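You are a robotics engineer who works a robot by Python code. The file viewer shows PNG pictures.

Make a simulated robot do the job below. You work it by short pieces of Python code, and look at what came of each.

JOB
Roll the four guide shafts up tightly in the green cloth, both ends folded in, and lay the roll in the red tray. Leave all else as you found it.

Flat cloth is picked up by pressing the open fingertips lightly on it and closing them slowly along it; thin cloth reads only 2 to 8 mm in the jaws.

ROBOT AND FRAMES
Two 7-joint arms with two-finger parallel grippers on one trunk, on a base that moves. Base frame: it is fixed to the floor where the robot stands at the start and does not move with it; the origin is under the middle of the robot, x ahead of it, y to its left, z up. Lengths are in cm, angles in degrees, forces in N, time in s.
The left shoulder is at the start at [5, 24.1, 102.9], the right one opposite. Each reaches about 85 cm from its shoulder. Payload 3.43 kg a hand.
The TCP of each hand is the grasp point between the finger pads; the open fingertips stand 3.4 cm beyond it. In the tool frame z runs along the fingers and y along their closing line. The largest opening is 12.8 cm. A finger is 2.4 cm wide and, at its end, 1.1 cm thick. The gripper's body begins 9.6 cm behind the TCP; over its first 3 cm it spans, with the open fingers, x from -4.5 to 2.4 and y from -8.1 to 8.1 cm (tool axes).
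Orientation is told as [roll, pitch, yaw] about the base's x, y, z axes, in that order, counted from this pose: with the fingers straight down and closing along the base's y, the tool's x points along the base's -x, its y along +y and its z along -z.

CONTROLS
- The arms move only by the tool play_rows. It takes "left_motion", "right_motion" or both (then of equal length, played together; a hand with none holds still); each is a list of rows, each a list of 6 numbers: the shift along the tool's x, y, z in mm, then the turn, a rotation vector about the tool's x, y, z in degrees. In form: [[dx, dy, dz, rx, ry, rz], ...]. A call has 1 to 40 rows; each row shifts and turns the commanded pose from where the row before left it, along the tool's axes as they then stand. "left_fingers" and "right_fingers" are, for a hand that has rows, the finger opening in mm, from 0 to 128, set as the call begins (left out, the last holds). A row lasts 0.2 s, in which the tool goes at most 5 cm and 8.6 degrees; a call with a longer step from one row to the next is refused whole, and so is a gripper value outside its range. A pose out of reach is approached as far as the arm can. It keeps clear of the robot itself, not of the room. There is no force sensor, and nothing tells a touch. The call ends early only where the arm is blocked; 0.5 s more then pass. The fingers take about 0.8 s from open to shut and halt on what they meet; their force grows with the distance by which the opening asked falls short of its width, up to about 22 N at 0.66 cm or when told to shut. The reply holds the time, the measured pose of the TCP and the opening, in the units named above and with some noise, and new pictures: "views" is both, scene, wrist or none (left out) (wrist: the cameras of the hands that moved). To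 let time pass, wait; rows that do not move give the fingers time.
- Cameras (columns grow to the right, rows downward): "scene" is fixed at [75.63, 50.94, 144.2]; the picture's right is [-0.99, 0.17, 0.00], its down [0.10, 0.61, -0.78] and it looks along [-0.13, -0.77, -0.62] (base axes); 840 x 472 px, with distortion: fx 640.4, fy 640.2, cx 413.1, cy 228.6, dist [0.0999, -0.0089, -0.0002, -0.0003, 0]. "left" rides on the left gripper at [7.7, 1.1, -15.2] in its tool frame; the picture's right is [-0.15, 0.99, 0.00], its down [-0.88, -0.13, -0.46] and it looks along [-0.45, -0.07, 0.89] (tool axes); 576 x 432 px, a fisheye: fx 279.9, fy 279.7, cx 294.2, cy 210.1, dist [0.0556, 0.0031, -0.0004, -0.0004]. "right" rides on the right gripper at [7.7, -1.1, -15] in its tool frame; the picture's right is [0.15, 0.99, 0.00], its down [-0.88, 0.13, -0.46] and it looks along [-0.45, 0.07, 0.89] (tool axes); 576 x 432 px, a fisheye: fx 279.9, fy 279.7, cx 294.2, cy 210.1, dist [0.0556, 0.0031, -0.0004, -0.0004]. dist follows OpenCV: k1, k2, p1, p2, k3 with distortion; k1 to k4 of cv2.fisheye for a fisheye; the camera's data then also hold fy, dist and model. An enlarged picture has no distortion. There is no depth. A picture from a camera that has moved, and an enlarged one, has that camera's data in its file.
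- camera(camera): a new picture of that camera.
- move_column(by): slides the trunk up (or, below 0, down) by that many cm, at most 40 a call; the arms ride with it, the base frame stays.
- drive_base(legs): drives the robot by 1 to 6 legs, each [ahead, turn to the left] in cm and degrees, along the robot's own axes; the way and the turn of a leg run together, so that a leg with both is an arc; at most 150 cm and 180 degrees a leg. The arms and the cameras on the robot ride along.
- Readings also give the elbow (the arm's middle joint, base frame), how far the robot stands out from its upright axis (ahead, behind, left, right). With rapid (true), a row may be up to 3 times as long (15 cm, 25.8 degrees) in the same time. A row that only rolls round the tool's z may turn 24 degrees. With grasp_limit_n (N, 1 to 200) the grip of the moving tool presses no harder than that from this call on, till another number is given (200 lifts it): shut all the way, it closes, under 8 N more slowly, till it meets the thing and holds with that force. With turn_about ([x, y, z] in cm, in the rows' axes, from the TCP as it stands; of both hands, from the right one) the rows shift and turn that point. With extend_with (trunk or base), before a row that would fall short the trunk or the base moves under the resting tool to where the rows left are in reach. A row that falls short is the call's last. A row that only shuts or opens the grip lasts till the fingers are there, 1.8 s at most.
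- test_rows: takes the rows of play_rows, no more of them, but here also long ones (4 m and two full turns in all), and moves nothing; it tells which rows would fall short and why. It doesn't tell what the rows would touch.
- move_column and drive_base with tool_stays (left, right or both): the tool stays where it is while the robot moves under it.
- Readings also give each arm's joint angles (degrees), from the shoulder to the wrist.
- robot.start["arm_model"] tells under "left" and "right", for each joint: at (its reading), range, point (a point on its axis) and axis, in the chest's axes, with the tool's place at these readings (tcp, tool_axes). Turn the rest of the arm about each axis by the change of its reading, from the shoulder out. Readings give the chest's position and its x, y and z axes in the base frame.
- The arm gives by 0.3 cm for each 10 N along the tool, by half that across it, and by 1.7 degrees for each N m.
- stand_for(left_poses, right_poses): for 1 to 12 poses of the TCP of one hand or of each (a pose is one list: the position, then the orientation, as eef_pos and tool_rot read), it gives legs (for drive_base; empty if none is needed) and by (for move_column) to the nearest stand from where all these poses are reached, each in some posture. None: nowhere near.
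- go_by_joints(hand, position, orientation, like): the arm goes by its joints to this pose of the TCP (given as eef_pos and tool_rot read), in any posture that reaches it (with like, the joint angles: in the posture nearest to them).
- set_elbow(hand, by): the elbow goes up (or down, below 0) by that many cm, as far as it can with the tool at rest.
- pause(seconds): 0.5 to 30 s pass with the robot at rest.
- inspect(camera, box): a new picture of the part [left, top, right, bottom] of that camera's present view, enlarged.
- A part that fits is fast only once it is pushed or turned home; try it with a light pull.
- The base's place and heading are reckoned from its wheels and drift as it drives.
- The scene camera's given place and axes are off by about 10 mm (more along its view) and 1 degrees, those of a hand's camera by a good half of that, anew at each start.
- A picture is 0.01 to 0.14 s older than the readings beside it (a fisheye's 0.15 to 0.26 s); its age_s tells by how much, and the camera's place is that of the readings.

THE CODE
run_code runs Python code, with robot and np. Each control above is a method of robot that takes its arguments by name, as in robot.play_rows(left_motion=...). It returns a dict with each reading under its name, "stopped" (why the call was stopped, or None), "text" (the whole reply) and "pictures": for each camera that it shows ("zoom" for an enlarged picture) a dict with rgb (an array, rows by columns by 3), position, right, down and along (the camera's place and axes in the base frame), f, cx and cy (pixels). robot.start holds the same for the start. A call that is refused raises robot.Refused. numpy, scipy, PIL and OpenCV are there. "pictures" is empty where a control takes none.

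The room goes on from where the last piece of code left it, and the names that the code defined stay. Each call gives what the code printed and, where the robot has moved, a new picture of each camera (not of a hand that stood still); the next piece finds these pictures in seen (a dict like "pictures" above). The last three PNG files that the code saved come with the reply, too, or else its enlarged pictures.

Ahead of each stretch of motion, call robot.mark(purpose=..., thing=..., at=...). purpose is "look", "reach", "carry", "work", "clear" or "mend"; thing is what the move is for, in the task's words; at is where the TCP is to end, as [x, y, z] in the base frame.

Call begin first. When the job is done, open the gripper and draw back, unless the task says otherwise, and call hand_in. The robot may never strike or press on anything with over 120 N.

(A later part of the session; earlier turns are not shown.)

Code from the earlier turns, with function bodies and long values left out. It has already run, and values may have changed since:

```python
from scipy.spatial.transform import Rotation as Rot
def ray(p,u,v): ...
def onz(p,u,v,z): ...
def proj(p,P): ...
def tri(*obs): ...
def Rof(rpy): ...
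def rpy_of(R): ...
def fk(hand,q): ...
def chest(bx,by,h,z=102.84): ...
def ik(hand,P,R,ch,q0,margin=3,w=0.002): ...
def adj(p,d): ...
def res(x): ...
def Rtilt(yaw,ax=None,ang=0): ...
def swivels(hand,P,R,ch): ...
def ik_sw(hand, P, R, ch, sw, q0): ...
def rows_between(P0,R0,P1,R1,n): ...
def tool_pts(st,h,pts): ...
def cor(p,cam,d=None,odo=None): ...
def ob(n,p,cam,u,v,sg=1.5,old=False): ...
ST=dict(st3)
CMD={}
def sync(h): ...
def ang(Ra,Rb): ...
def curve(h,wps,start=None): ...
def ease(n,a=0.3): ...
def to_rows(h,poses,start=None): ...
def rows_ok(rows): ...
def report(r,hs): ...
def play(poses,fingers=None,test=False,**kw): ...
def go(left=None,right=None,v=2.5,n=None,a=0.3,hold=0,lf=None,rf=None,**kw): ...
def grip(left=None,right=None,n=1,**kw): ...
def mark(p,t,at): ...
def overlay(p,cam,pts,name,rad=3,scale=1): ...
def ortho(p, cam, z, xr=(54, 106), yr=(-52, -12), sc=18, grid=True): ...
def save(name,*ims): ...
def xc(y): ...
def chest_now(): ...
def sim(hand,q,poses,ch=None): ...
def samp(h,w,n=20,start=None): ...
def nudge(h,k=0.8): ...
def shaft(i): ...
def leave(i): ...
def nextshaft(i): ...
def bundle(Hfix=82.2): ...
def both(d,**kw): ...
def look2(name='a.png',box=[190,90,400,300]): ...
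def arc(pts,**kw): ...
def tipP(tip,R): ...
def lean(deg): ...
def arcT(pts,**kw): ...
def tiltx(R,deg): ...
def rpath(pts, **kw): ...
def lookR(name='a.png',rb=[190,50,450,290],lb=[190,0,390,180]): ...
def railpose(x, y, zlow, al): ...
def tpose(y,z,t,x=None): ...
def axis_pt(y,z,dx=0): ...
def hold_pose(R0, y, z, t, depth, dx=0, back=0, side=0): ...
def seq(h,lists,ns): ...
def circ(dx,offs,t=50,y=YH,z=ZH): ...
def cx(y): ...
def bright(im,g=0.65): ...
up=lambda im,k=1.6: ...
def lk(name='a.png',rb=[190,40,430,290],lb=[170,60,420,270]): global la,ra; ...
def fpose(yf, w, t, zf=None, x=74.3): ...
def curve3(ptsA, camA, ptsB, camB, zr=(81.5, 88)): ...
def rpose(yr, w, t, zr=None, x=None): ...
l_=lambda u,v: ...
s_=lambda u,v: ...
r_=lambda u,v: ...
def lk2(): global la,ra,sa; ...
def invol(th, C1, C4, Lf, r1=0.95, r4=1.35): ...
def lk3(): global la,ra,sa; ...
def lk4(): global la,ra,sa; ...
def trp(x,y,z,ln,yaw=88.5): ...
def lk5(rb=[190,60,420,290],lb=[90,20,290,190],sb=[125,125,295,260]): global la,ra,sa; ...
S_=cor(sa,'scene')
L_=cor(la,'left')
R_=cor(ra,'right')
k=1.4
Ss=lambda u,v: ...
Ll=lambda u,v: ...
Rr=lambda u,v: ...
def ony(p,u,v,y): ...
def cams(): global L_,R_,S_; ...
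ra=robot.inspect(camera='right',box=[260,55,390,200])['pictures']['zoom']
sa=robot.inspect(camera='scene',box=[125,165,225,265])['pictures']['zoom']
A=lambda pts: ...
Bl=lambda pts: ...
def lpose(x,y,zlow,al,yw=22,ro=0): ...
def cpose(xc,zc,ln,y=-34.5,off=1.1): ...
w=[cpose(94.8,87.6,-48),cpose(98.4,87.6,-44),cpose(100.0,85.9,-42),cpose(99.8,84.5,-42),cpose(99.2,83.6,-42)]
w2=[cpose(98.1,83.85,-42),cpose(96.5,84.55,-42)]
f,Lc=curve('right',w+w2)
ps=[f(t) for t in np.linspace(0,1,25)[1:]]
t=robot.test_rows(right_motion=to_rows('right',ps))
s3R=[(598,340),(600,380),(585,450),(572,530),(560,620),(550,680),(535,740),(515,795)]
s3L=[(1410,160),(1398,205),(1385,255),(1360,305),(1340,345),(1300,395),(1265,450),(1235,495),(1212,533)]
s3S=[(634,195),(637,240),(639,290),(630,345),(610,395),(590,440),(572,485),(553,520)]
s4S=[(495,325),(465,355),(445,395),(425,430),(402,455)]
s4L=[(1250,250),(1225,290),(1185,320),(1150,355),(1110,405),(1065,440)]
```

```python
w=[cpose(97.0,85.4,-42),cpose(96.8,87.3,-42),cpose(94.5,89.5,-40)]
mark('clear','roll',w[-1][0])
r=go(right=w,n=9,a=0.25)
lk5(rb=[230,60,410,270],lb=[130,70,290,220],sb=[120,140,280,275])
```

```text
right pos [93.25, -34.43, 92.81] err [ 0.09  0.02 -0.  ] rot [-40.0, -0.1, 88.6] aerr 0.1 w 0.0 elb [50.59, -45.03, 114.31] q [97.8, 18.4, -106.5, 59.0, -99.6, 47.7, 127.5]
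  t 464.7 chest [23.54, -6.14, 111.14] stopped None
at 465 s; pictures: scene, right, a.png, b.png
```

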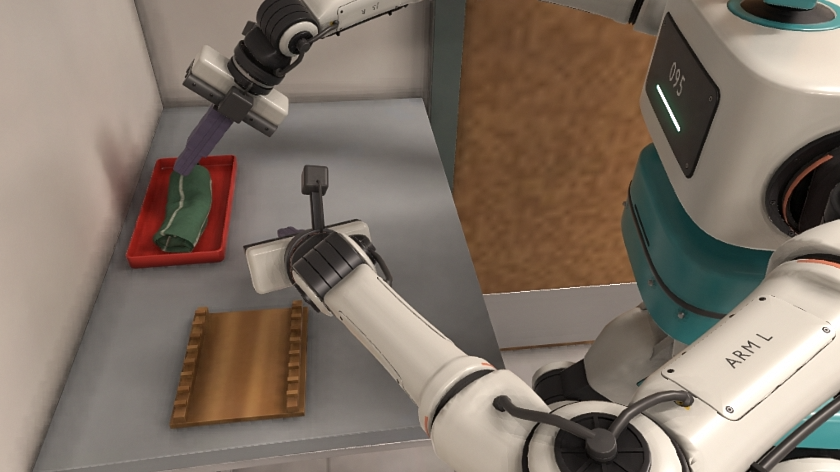

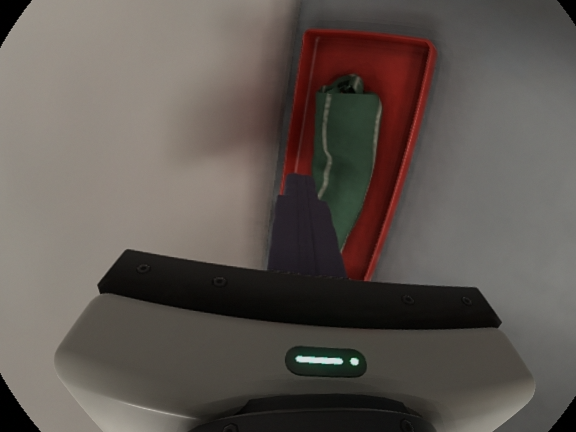

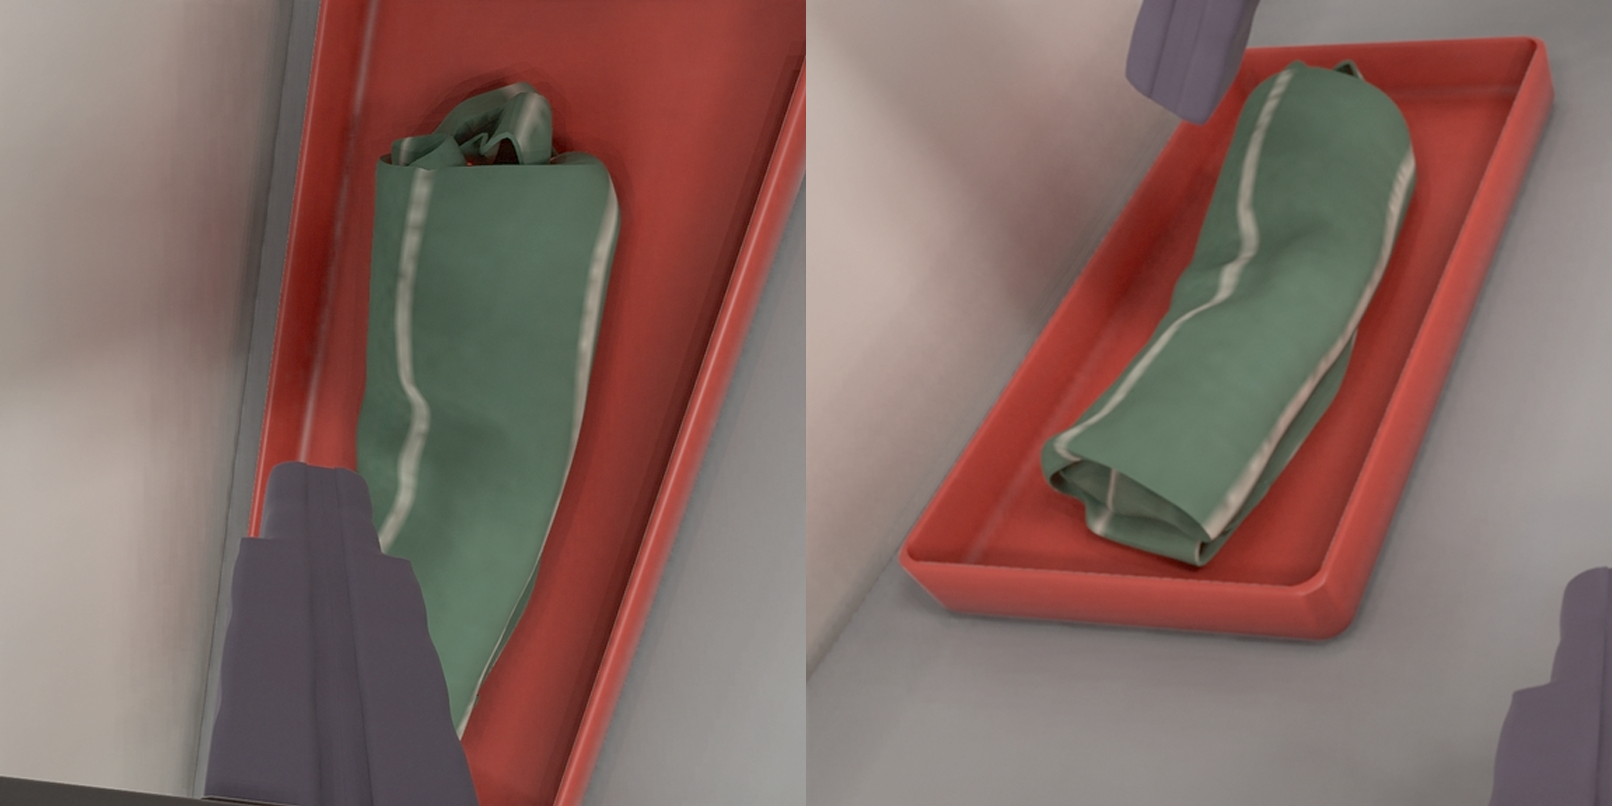

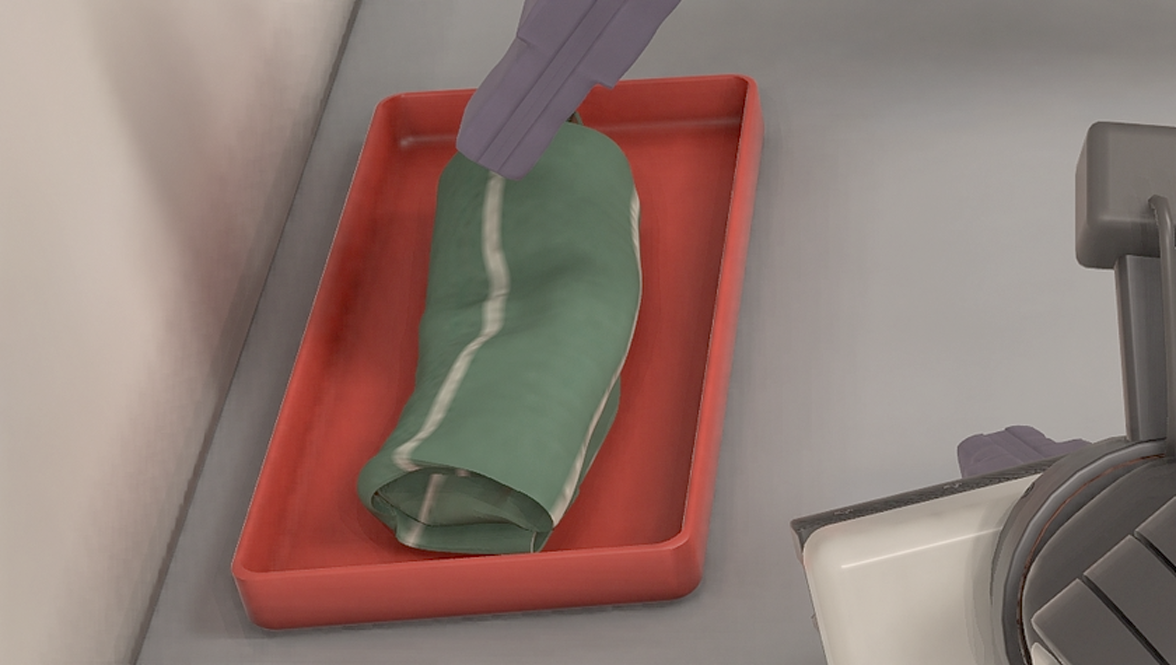

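```python
la=robot.inspect(camera='left',box=[160,135,230,185])['pictures']['zoom']
ra=robot.inspect(camera='right',box=[305,62,390,120])['pictures']['zoom']
sa=robot.inspect(camera='scene',box=[140,210,215,265])['pictures']['zoom']
save('a.png',up(bright(ra['rgb']),1.4),up(bright(la['rgb']),1.4)); save('b.png',up(bright(sa['rgb']),1.4))
```

```text
at 465 s; pictures: a.png, b.png
```

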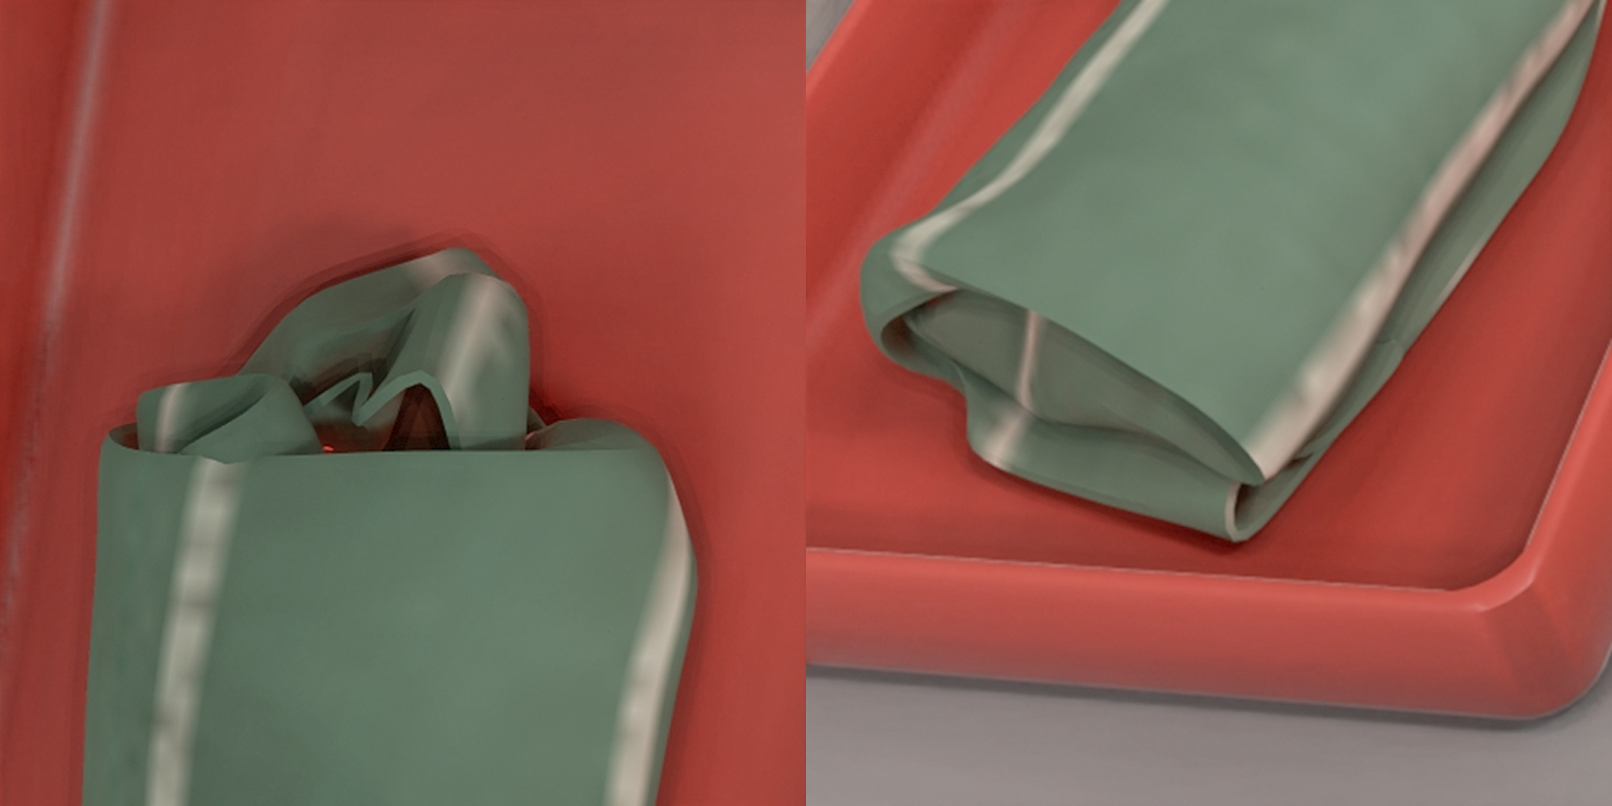

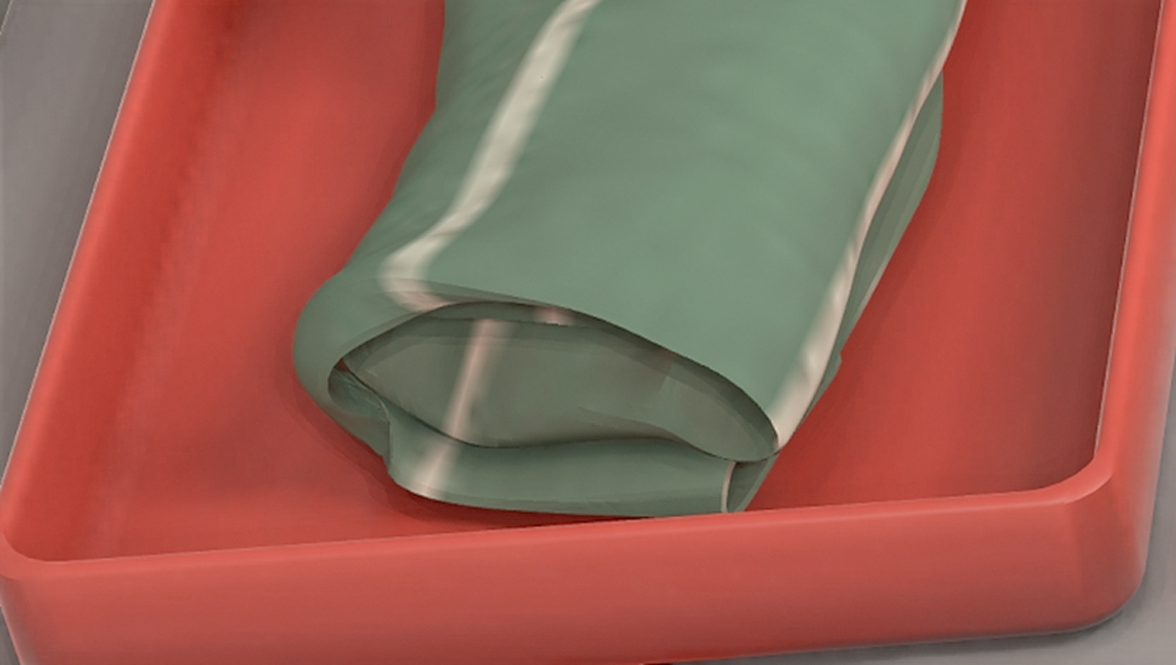

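```python
print(ST['stands out'],ST['robot x, y, heading'],ST['chest position'],ST['left_elbow'],ST['right_elbow'])
print(ST['text'])
ps=[list(map(float,trp(x,-34.5,z,ln,88.6)[0]))+[ln,0,88.6] for x,z,ln in [(95.2,82.9,0),(95.2,89,0)]]
t=robot.stand_for(right_poses=ps); print(t['text'])
```

```text
[77.3, 28.0, 50.5, 39.2] [23.59, -6.21, -13.0] [23.54, -6.14, 111.14] [61.32, 30.52, 107.33] [50.59, -45.03, 114.31]
time_s: 464.7
left_eef_pos: [80.01, -15.65, 90.75]
left_tool_rot: [0.2, 60.1, 104.0]
left_width: 0.0
left_joint angles: [81.1, 43.8, -93.5, 96.0, -74.2, 23.1, -26.6]
left_elbow: [61.32, 30.52, 107.33]
right_eef_pos: [93.25, -34.43, 92.81]
right_tool_rot: [-40.0, -0.1, 88.6]
right_width: 0.0
right_joint angles: [97.8, 18.4, -106.5, 59.0, -99.6, 47.7, 127.5]
right_elbow: [50.59, -45.03, 114.31]
right joints allow a turn about the tool's z of: [40.0, -300.0]
trunk travel left (down, up): [-28.0, 12.1]
robot x, y, heading: [23.59, -6.21, -13.0]
stands out: [77.3, 28.0, 50.5, 39.2]
chest position: [23.54, -6.14, 111.14]
chest axes: [[0.9744, -0.2249, 0.0], [0.2249, 0.9744, 0.0], [0.0, 0.0, 1.0]]
legs: [[0.0, -45.0], [10.61, 0.0], [0.0, 105.0]]
by: 0.0
at 465 s; pictures: scene
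```

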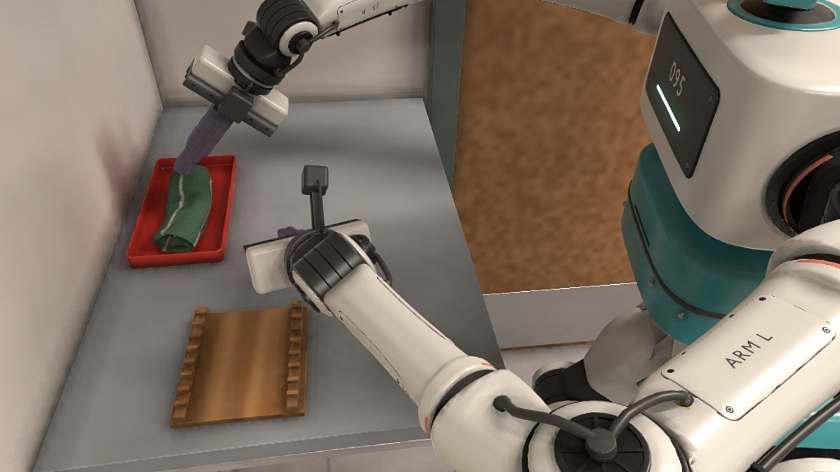

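```python
sc=robot.camera(camera='scene')['pictures']['scene']; C=cor(sc,'scene')
print('table corner',onz(C,517,420,82.1),'edge',onz(C,425,99,82.1))
for z in (0,15,30): print(z,'wheel',onz(C,565,425,z),onz(C,533,400,z),onz(C,570,365,z))
for cx_,cy_,h in [(30.1,-6.65,5),(27.6,-6.6,10),(25.6,-6.3,15),(23.6,-6.2,20),(29.5,-7.3,0),(26,-6.4,8)]:
    ch=(np.array([cx_,cy_,110.9]),Rot.from_euler('z',h,degrees=True).as_matrix())
    f,Lc=curve('right',[trp(95.2,-34.5,89,-4,88.6),trp(95.2,-34.5,82.9,0,88.6)])
    q,E=sim('right',ST['right_joint angles'],[CMD['right']]*4+[f(t) for t in np.linspace(0,1,16)[1:]],ch)
    p,_,_=fk('right',q); print((cx_,cy_,h),np.round(q),E[-1],'tcp',ch[1]@p+ch[0])
z=robot.inspect(camera='scene',box=[400,290,760,472])['pictures']['zoom']; save('a.png',up(bright(z['rgb']),1.6))
```

```text
table corner [56.84  8.2  82.1 ] edge [ 53.43 -67.45  82.1 ]
0 wheel [ 17.8  -43.02   0.  ] [ 23.57 -51.45   0.  ] [  9.51 -61.45   0.  ]
15 wheel [ 24.02 -33.43  15.  ] [ 29.18 -40.97  15.  ] [ 16.6  -49.91  15.  ]
30 wheel [ 30.24 -23.84  30.  ] [ 34.79 -30.49  30.  ] [ 23.7  -38.38  30.  ]
(30.1, -6.65, 5) [  95.   30. -107.   43.  -76.   83.  108.] [ 66.09 -41.43 112.88] tcp [ 95.2 -34.5  86.3]
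(27.6, -6.6, 10) [  95.   34. -106.   40.  -77.   84.  106.] [ 65.8  -40.26 112.49] tcp [ 95.2 -34.5  86.3]
(25.6, -6.3, 15) [  96.   39. -112.   39.  -73.   83.  104.] [ 65.67 -39.24 113.  ] tcp [ 95.2 -34.5  86.3]
(23.6, -6.2, 20) [  97.   44. -112.   37.  -73.   83.  102.] [ 65.51 -38.21 112.85] tcp [ 95.2 -34.5  86.3]
(29.5, -7.3, 0) [  93.   12. -112.   20.  -68.   85.   98.] [ 65.22 -36.   111.61] tcp [ 95.2 -34.5  86.3]
(26, -6.4, 8) [  91.   18. -105.   12.  -75.   87.   93.] [ 65.16 -33.18 110.69] tcp [ 95.2 -34.5  86.3]
at 465 s; pictures: a.png
```

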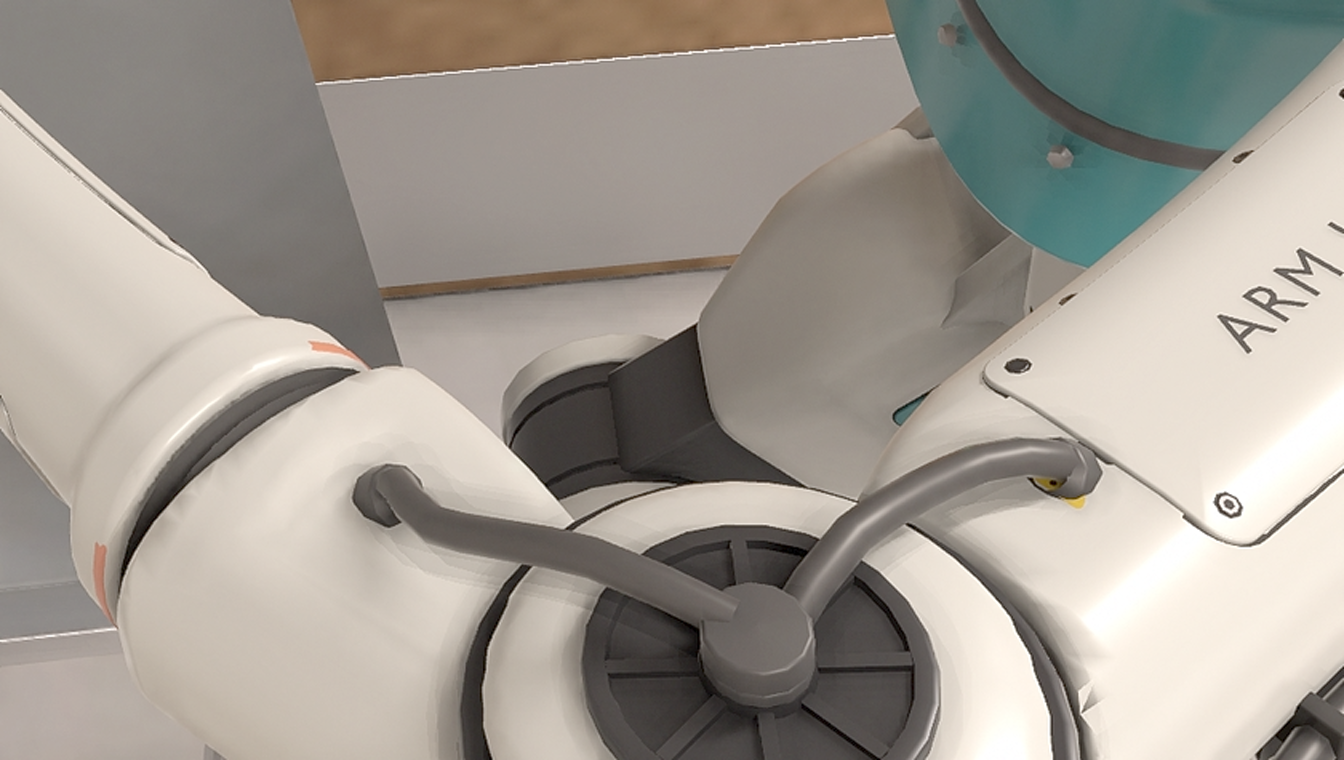

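```python
ref_r=robot.camera(camera='right')['pictures']['right']
mark('reach','roll',CMD['right'][0])
r=robot.drive_base(legs=[[3.5,25]],tool_stays='both'); ST.update({k_:v for k_,v in r.items() if k_!='pictures'})
print(r['text'])
sync('left'); sync('right')
new_r=robot.camera(camera='right')['pictures']['right']
save('a.png',bright(ortho(ref_r,'right',84.3,xr=(86,106),yr=(-50,-20),sc=28)),bright(ortho(new_r,'right',84.3,xr=(86,106),yr=(-50,-20),sc=28)))
```

```text
time_s: 469.2
left_eef_pos: [80.23, -15.7, 90.71]
left_tool_rot: [-0.2, 60.2, 103.8]
left_width: 0.0
left_joint angles: [77.5, 8.7, -87.7, 74.8, -66.7, 34.1, -41.8]
left_elbow: [55.98, 27.35, 104.08]
right_eef_pos: [93.43, -34.54, 92.84]
right_tool_rot: [-40.2, 0.0, 88.5]
right_width: 0.0
right_joint angles: [110.6, 68.0, -115.7, 102.5, -117.7, 56.5, 148.5]
right_elbow: [55.59, -53.5, 114.89]
trunk travel left (down, up): [-28.1, 12.1]
robot x, y, heading: [27.32, -6.62, 11.8]
stands out: [61.9, 28.0, 32.8, 58.9]
chest position: [27.21, -6.24, 110.9]
chest axes: [[0.9781, 0.2082, 0.0], [-0.2082, 0.9781, 0.0], [0.0, 0.0, 1.0]]
at 469 s; pictures: scene, a.png
```

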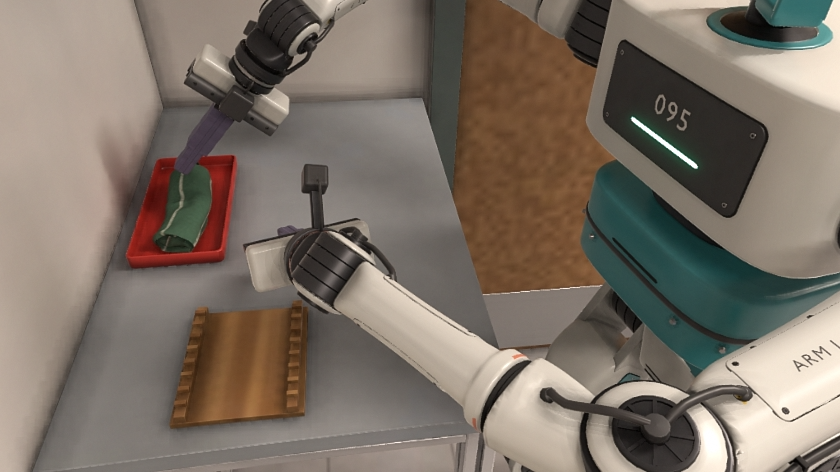

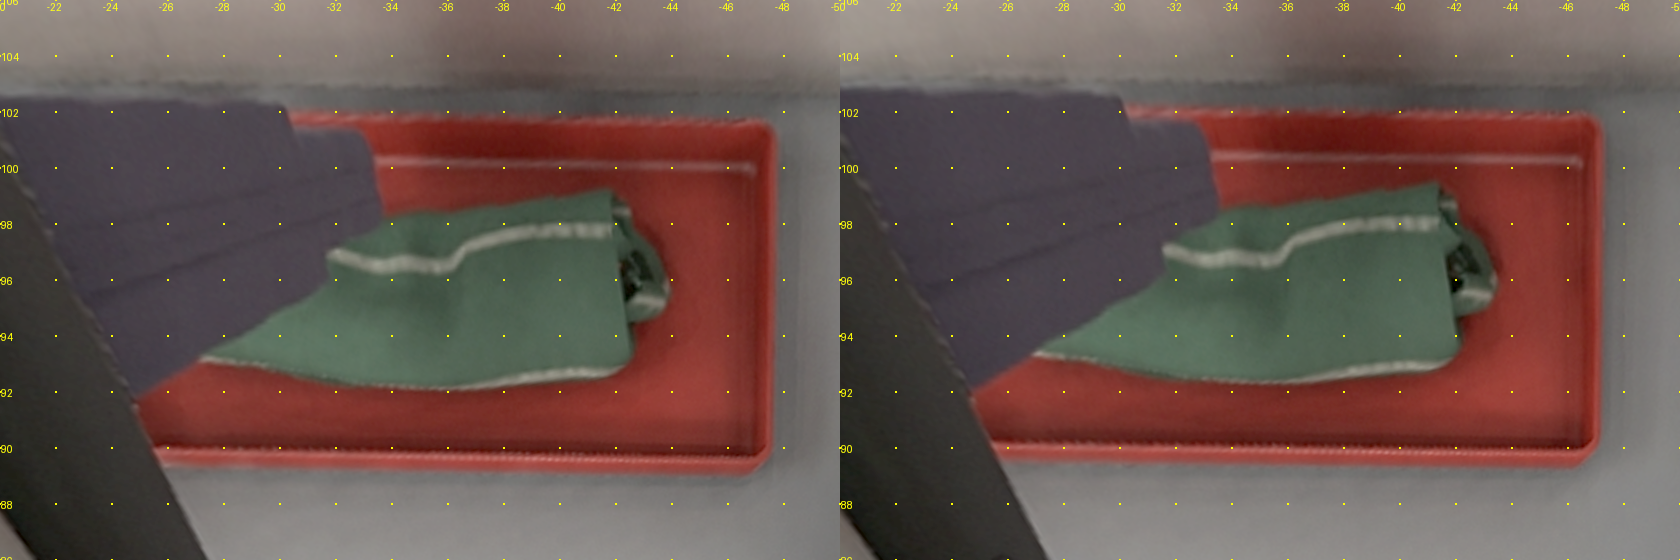

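```python
Y0=-34.05
w=[trp(95.3,Y0,91.0,-20,88.4),trp(95.35,Y0,89.0,-3,88.4),trp(95.35,Y0,86.8,0,88.4)]
f,Lc=curve('right',w+[trp(95.35,Y0,82.9,0,88.4)]); ps=[f(t) for t in np.linspace(0,1,21)[1:]]
t=robot.test_rows(right_motion=to_rows('right',ps)); print(t['text'])
if 'every row' in t['text']:
    mark('reach','roll',trp(95.35,Y0,82.9,0,88.4)[0])
    r=go(right=w,v=2.0,rf=7.4,grasp_limit_n=6)
    lk5(rb=[210,50,410,270],lb=[130,70,290,220],sb=[120,140,280,275])
```

```text
every row is in reach
right pos [95.32, -34.06, 90.27] err [-0.03 -0.01  0.07] rot [-0.3, -0.2, 88.2] aerr 0.4 w 7.38 elb [65.88, -40.39, 114.88] q [99.9, 37.2, -109.0, 42.2, -75.0, 87.0, 107.1]
  t 472.5 chest [27.21, -6.25, 110.9] stopped None
at 472 s; pictures: scene, right, a.png, b.png
```

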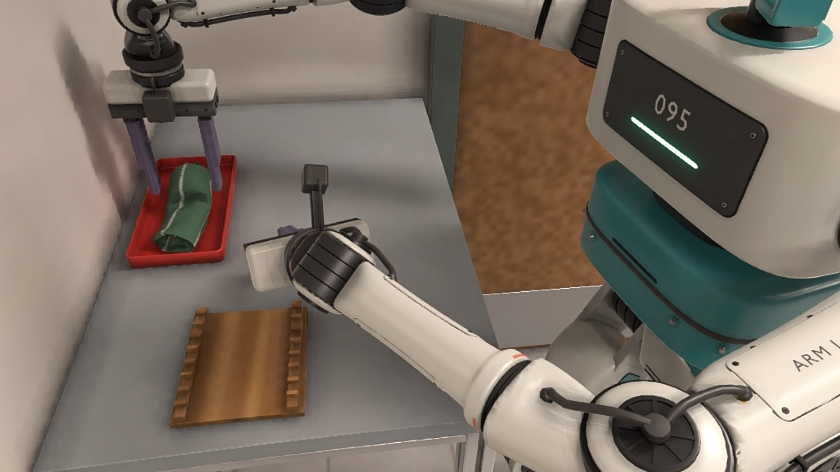

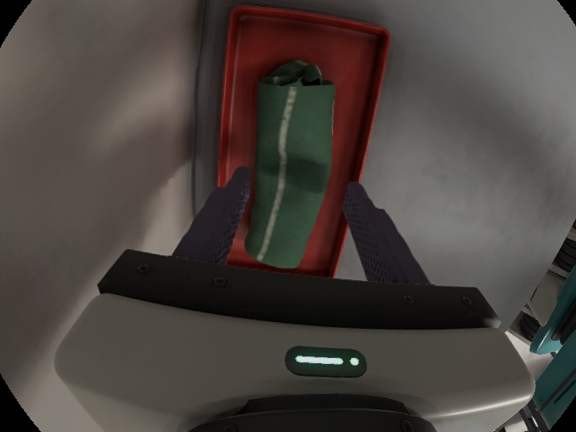

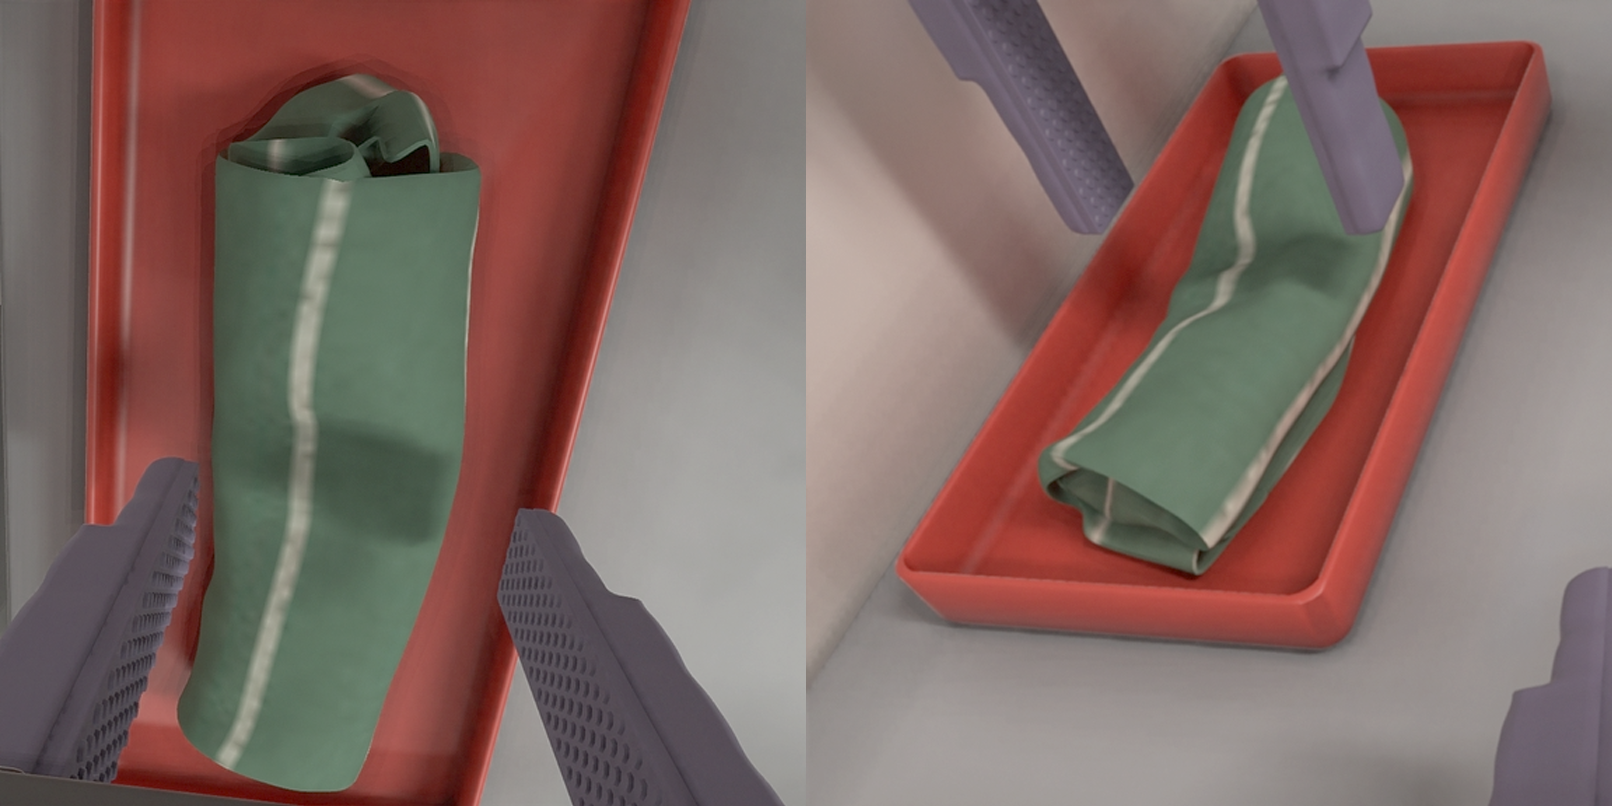

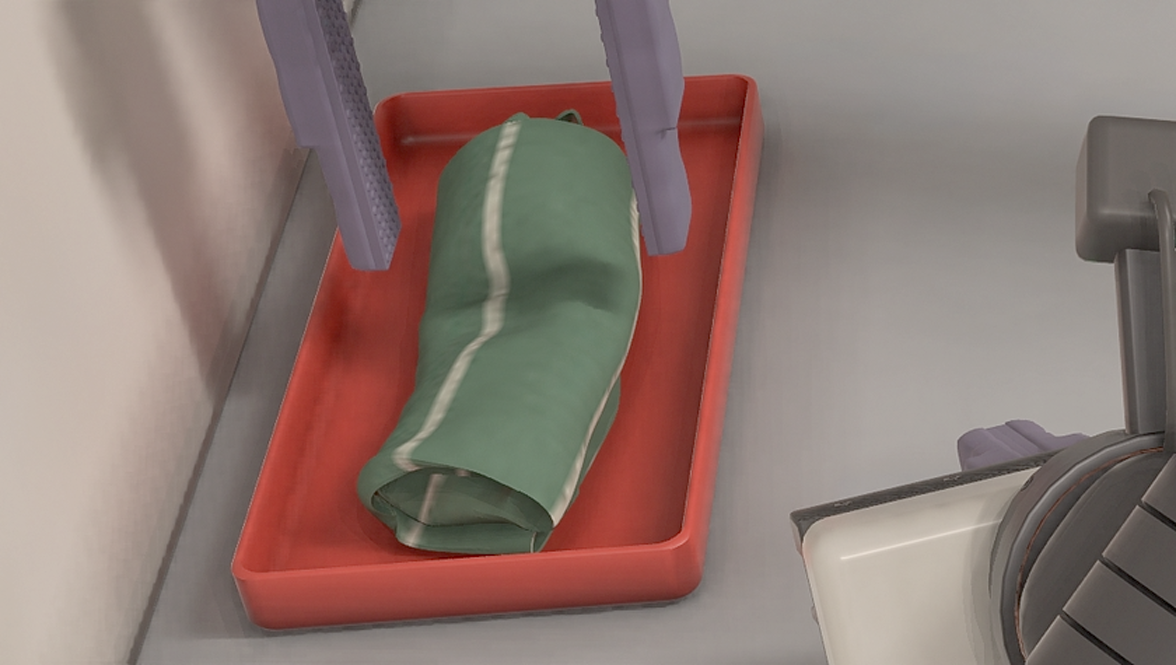

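```python
cams()
print('front',[onz(*Rr(*p),84.7)[:2].round(2).tolist() for p in [(481,170),(470,300),(465,420),(455,520),(430,590),(395,690),(365,775)]])
print('rear',[onz(*Rr(*p),83.9)[:2].round(2).tolist() for p in [(216,170),(215,300),(212,430),(213,560),(198,630),(178,710)]])
print('near rim in',[onz(*Rr(*p),84.3)[:2].round(2).tolist() for p in [(668,0),(610,240),(548,500)]])
print('near rim out',[onz(*Rr(*p),84.3)[:2].round(2).tolist() for p in [(688,0),(628,240),(560,500)]])
print('far rim in',[onz(*Rr(*p),84.3)[:2].round(2).tolist() for p in [(103,20),(99,260),(97,480)]])
print('ends',onz(*Rr(355,74),83.2),onz(*Rr(320,792),85.3))
print('s4',curve3(A([(335,185),(322,260),(303,350),(303,430),(299,520),(282,590),(255,690),(230,760)]),R_,Bl([(1281,80),(1255,135),(1242,205),(1246,250),(1225,280),(1220,300),(1180,322),(1140,370),(1105,415),(1060,445)]),L_,zr=(82,89)))
P,R=np.array(ST['right_eef_pos']),Rof(ST['right_tool_rot']); tip=P+3.4*R[:,2]
for s in (-1,1): c=tip+s*3.69*R[:,1]+1.2*R[:,0]; print(c,proj(R_,c)[0]*k)
```

```text
front [[93.36, -42.14], [93.08, -39.41], [92.66, -36.59], [92.42, -33.94], [92.72, -31.85], [93.17, -28.56], [93.61, -25.45]]
rear [[99.24, -41.38], [99.08, -38.54], [98.95, -35.31], [98.7, -31.63], [98.99, -29.37], [99.44, -26.55]]
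near rim in [[90.06, -45.77], [90.05, -41.08], [90.02, -34.65]]
near rim out [[89.65, -45.82], [89.64, -41.13], [89.7, -34.69]]
far rim in [[101.72, -43.94], [101.78, -39.16], [101.8, -33.73]]
ends [ 96.34 -43.7   83.2 ] [ 94.93 -25.12  85.3 ]
s4 [[ 96.51 -41.53  86.92   3.35]
 [ 96.6  -40.09  86.85   0.23]
 [ 96.81 -38.09  86.19   0.31]
 [ 96.62 -35.99  85.24   0.14]
 [ 96.47 -33.6   85.13   0.17]
 [ 96.7  -31.75  85.52   0.19]
 [ 97.14 -28.73  85.73   0.57]
 [ 97.64 -26.47  85.97   0.28]]
[ 98.99 -35.36  86.89] [194.24 464.43]
[ 91.61 -35.13  86.85] [508.72 510.95]
at 472 s; pictures: none, as the robot has not moved
```

```python
mark('reach','roll',trp(95.65,Y0,82.85,0,88.4)[0])
r=go(right=[trp(95.65,Y0,85.3,0,88.4),trp(95.65,Y0,82.8,0,88.4)],n=7,a=0.25)
mark('work','roll',trp(95.05,Y0,83.0,0,88.4)[0])
for wv,xc,zc in [(6.2,95.6,82.9),(5.1,95.3,83.0),(4.0,95.05,83.05)]:
    r=go(right=[trp(xc,Y0,zc,0,88.4)],n=3,a=0.1,rf=wv)
lk5(rb=[210,50,410,270],lb=[130,70,290,220],sb=[120,140,280,275])
```

```text
right pos [95.48, -34.04, 86.16] err [-0.17  0.01 -0.04] rot [-0.3, -0.2, 88.3] aerr 0.4 w 7.38 elb [66.17, -39.94, 112.69] q [95.5, 36.5, -108.9, 40.9, -75.1, 83.0, 106.6]
  t 474.1 chest [27.21, -6.24, 110.9] stopped None
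right pos [95.44, -34.15, 86.26] err [-0.16 -0.1  -0.04] rot [-0.4, -0.1, 88.3] aerr 0.4 w 6.26 elb [66.05, -40.02, 112.91] q [95.7, 36.8, -108.9, 41.5, -75.3, 83.0, 106.9]
  t 475.5 chest [27.21, -6.25, 110.9] stopped None
right pos [95.33, -33.99, 86.3] err [ 0.03  0.06 -0.1 ] rot [-0.3, -0.2, 88.3] aerr 0.4 w 5.2 elb [66.03, -40.21, 113.01] q [95.9, 37.3, -108.9, 42.6, -75.3, 83.0, 107.4]
  t 476.6 chest [27.21, -6.25, 110.9] stopped None
right pos [94.97, -34.03, 86.38] err [-0.08  0.02 -0.07] rot [-0.4, -0.2, 88.2] aerr 0.5 w 5.03 elb [65.89, -40.73, 113.19] q [96.3, 38.3, -109.0, 44.7, -75.6, 82.7, 108.4]
  t 478.0 chest [27.22, -6.24, 110.9] stopped None
at 478 s; pictures: scene, right, a.png, b.png
```

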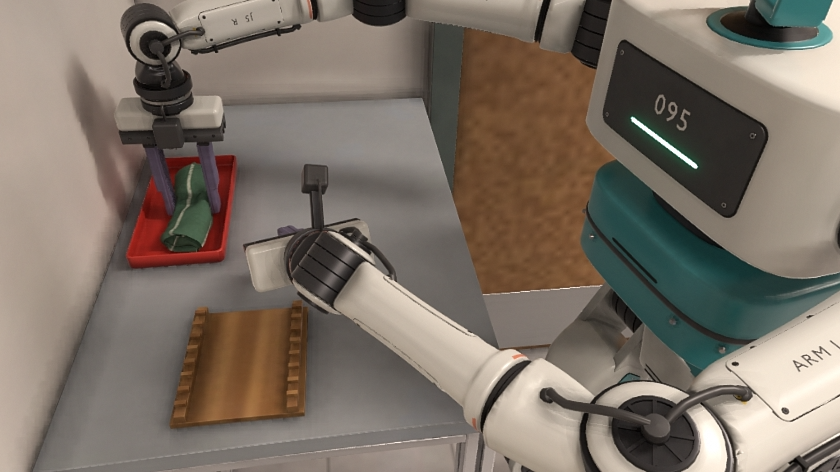

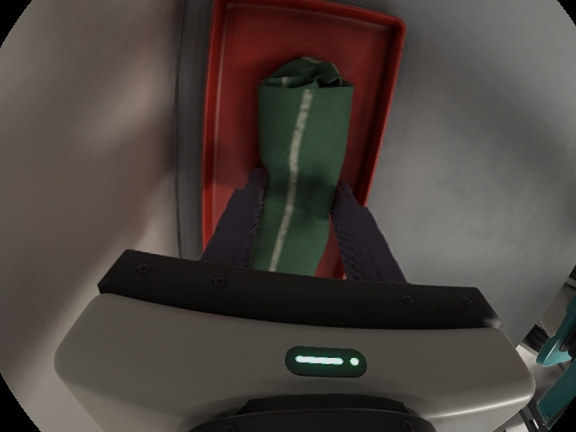

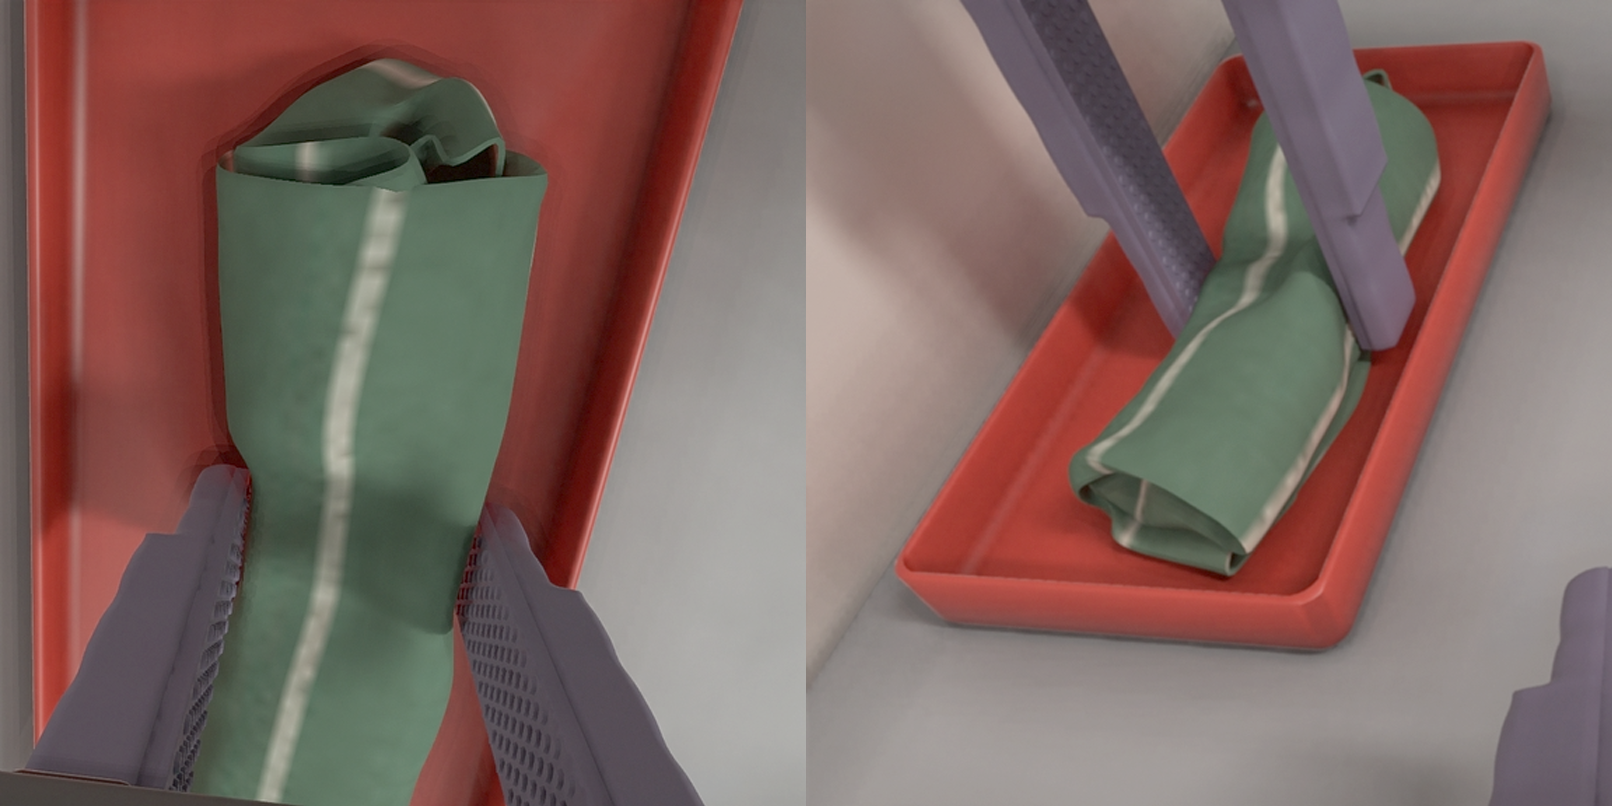

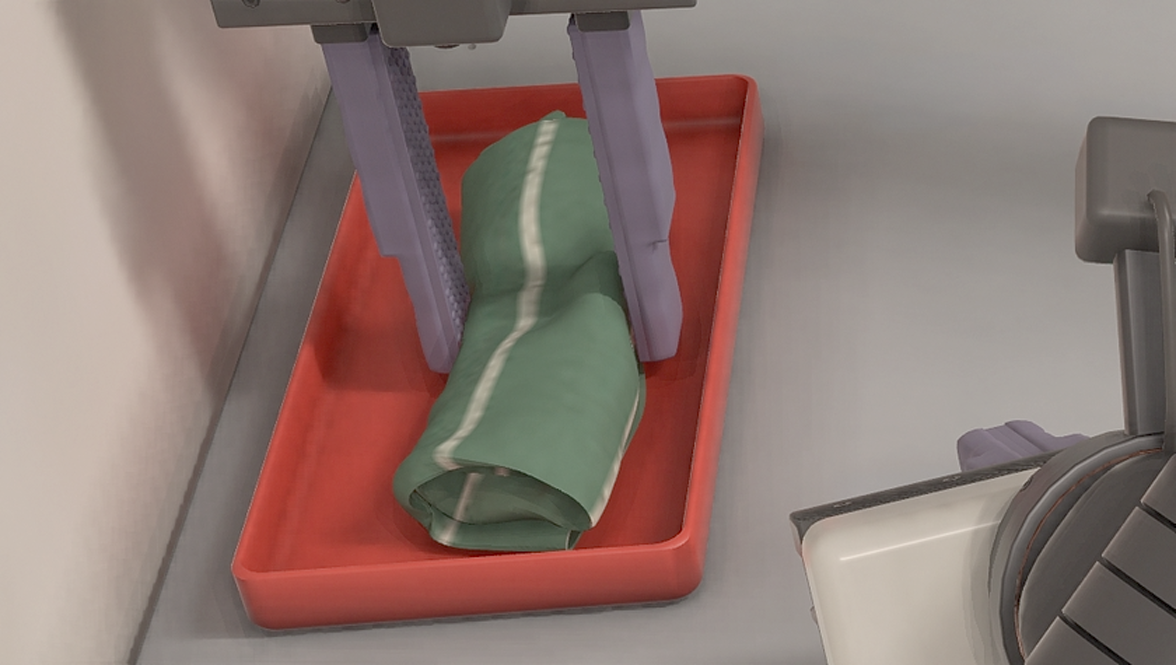

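```python
mark('work','roll',trp(94.7,Y0,83.1,-11,88.4)[0])
r=go(right=[trp(95.05,Y0,82.6,0,88.4)],n=2,a=0.1)
r=go(right=[trp(94.95,Y0,82.85,-5.5,88.4),trp(94.7,Y0,83.1,-11,88.4)],n=7,a=0.15,hold=1,rf=3.5,grasp_limit_n=20)
lk5(rb=[210,40,410,260],lb=[130,70,290,220],sb=[120,140,280,275])
```

```text
right pos [94.99, -34.01, 86.29] err [-0.06  0.04  0.29] rot [-0.4, -0.2, 88.2] aerr 0.5 w 5.03 elb [65.96, -40.94, 112.9] q [96.1, 38.3, -109.0, 44.6, -75.6, 82.6, 108.4]
  t 478.7 chest [27.17, -6.22, 110.91] stopped None
right pos [94.04, -33.99, 86.41] err [-0.01  0.04 -0.03] rot [-11.1, -0.2, 88.3] aerr 0.2 w 3.8 elb [62.43, -46.34, 114.69] q [102.4, 49.7, -114.3, 69.1, -82.9, 69.6, 121.7]
  t 480.7 chest [27.22, -6.24, 110.91] stopped None
at 481 s; pictures: scene, right, a.png, b.png
```

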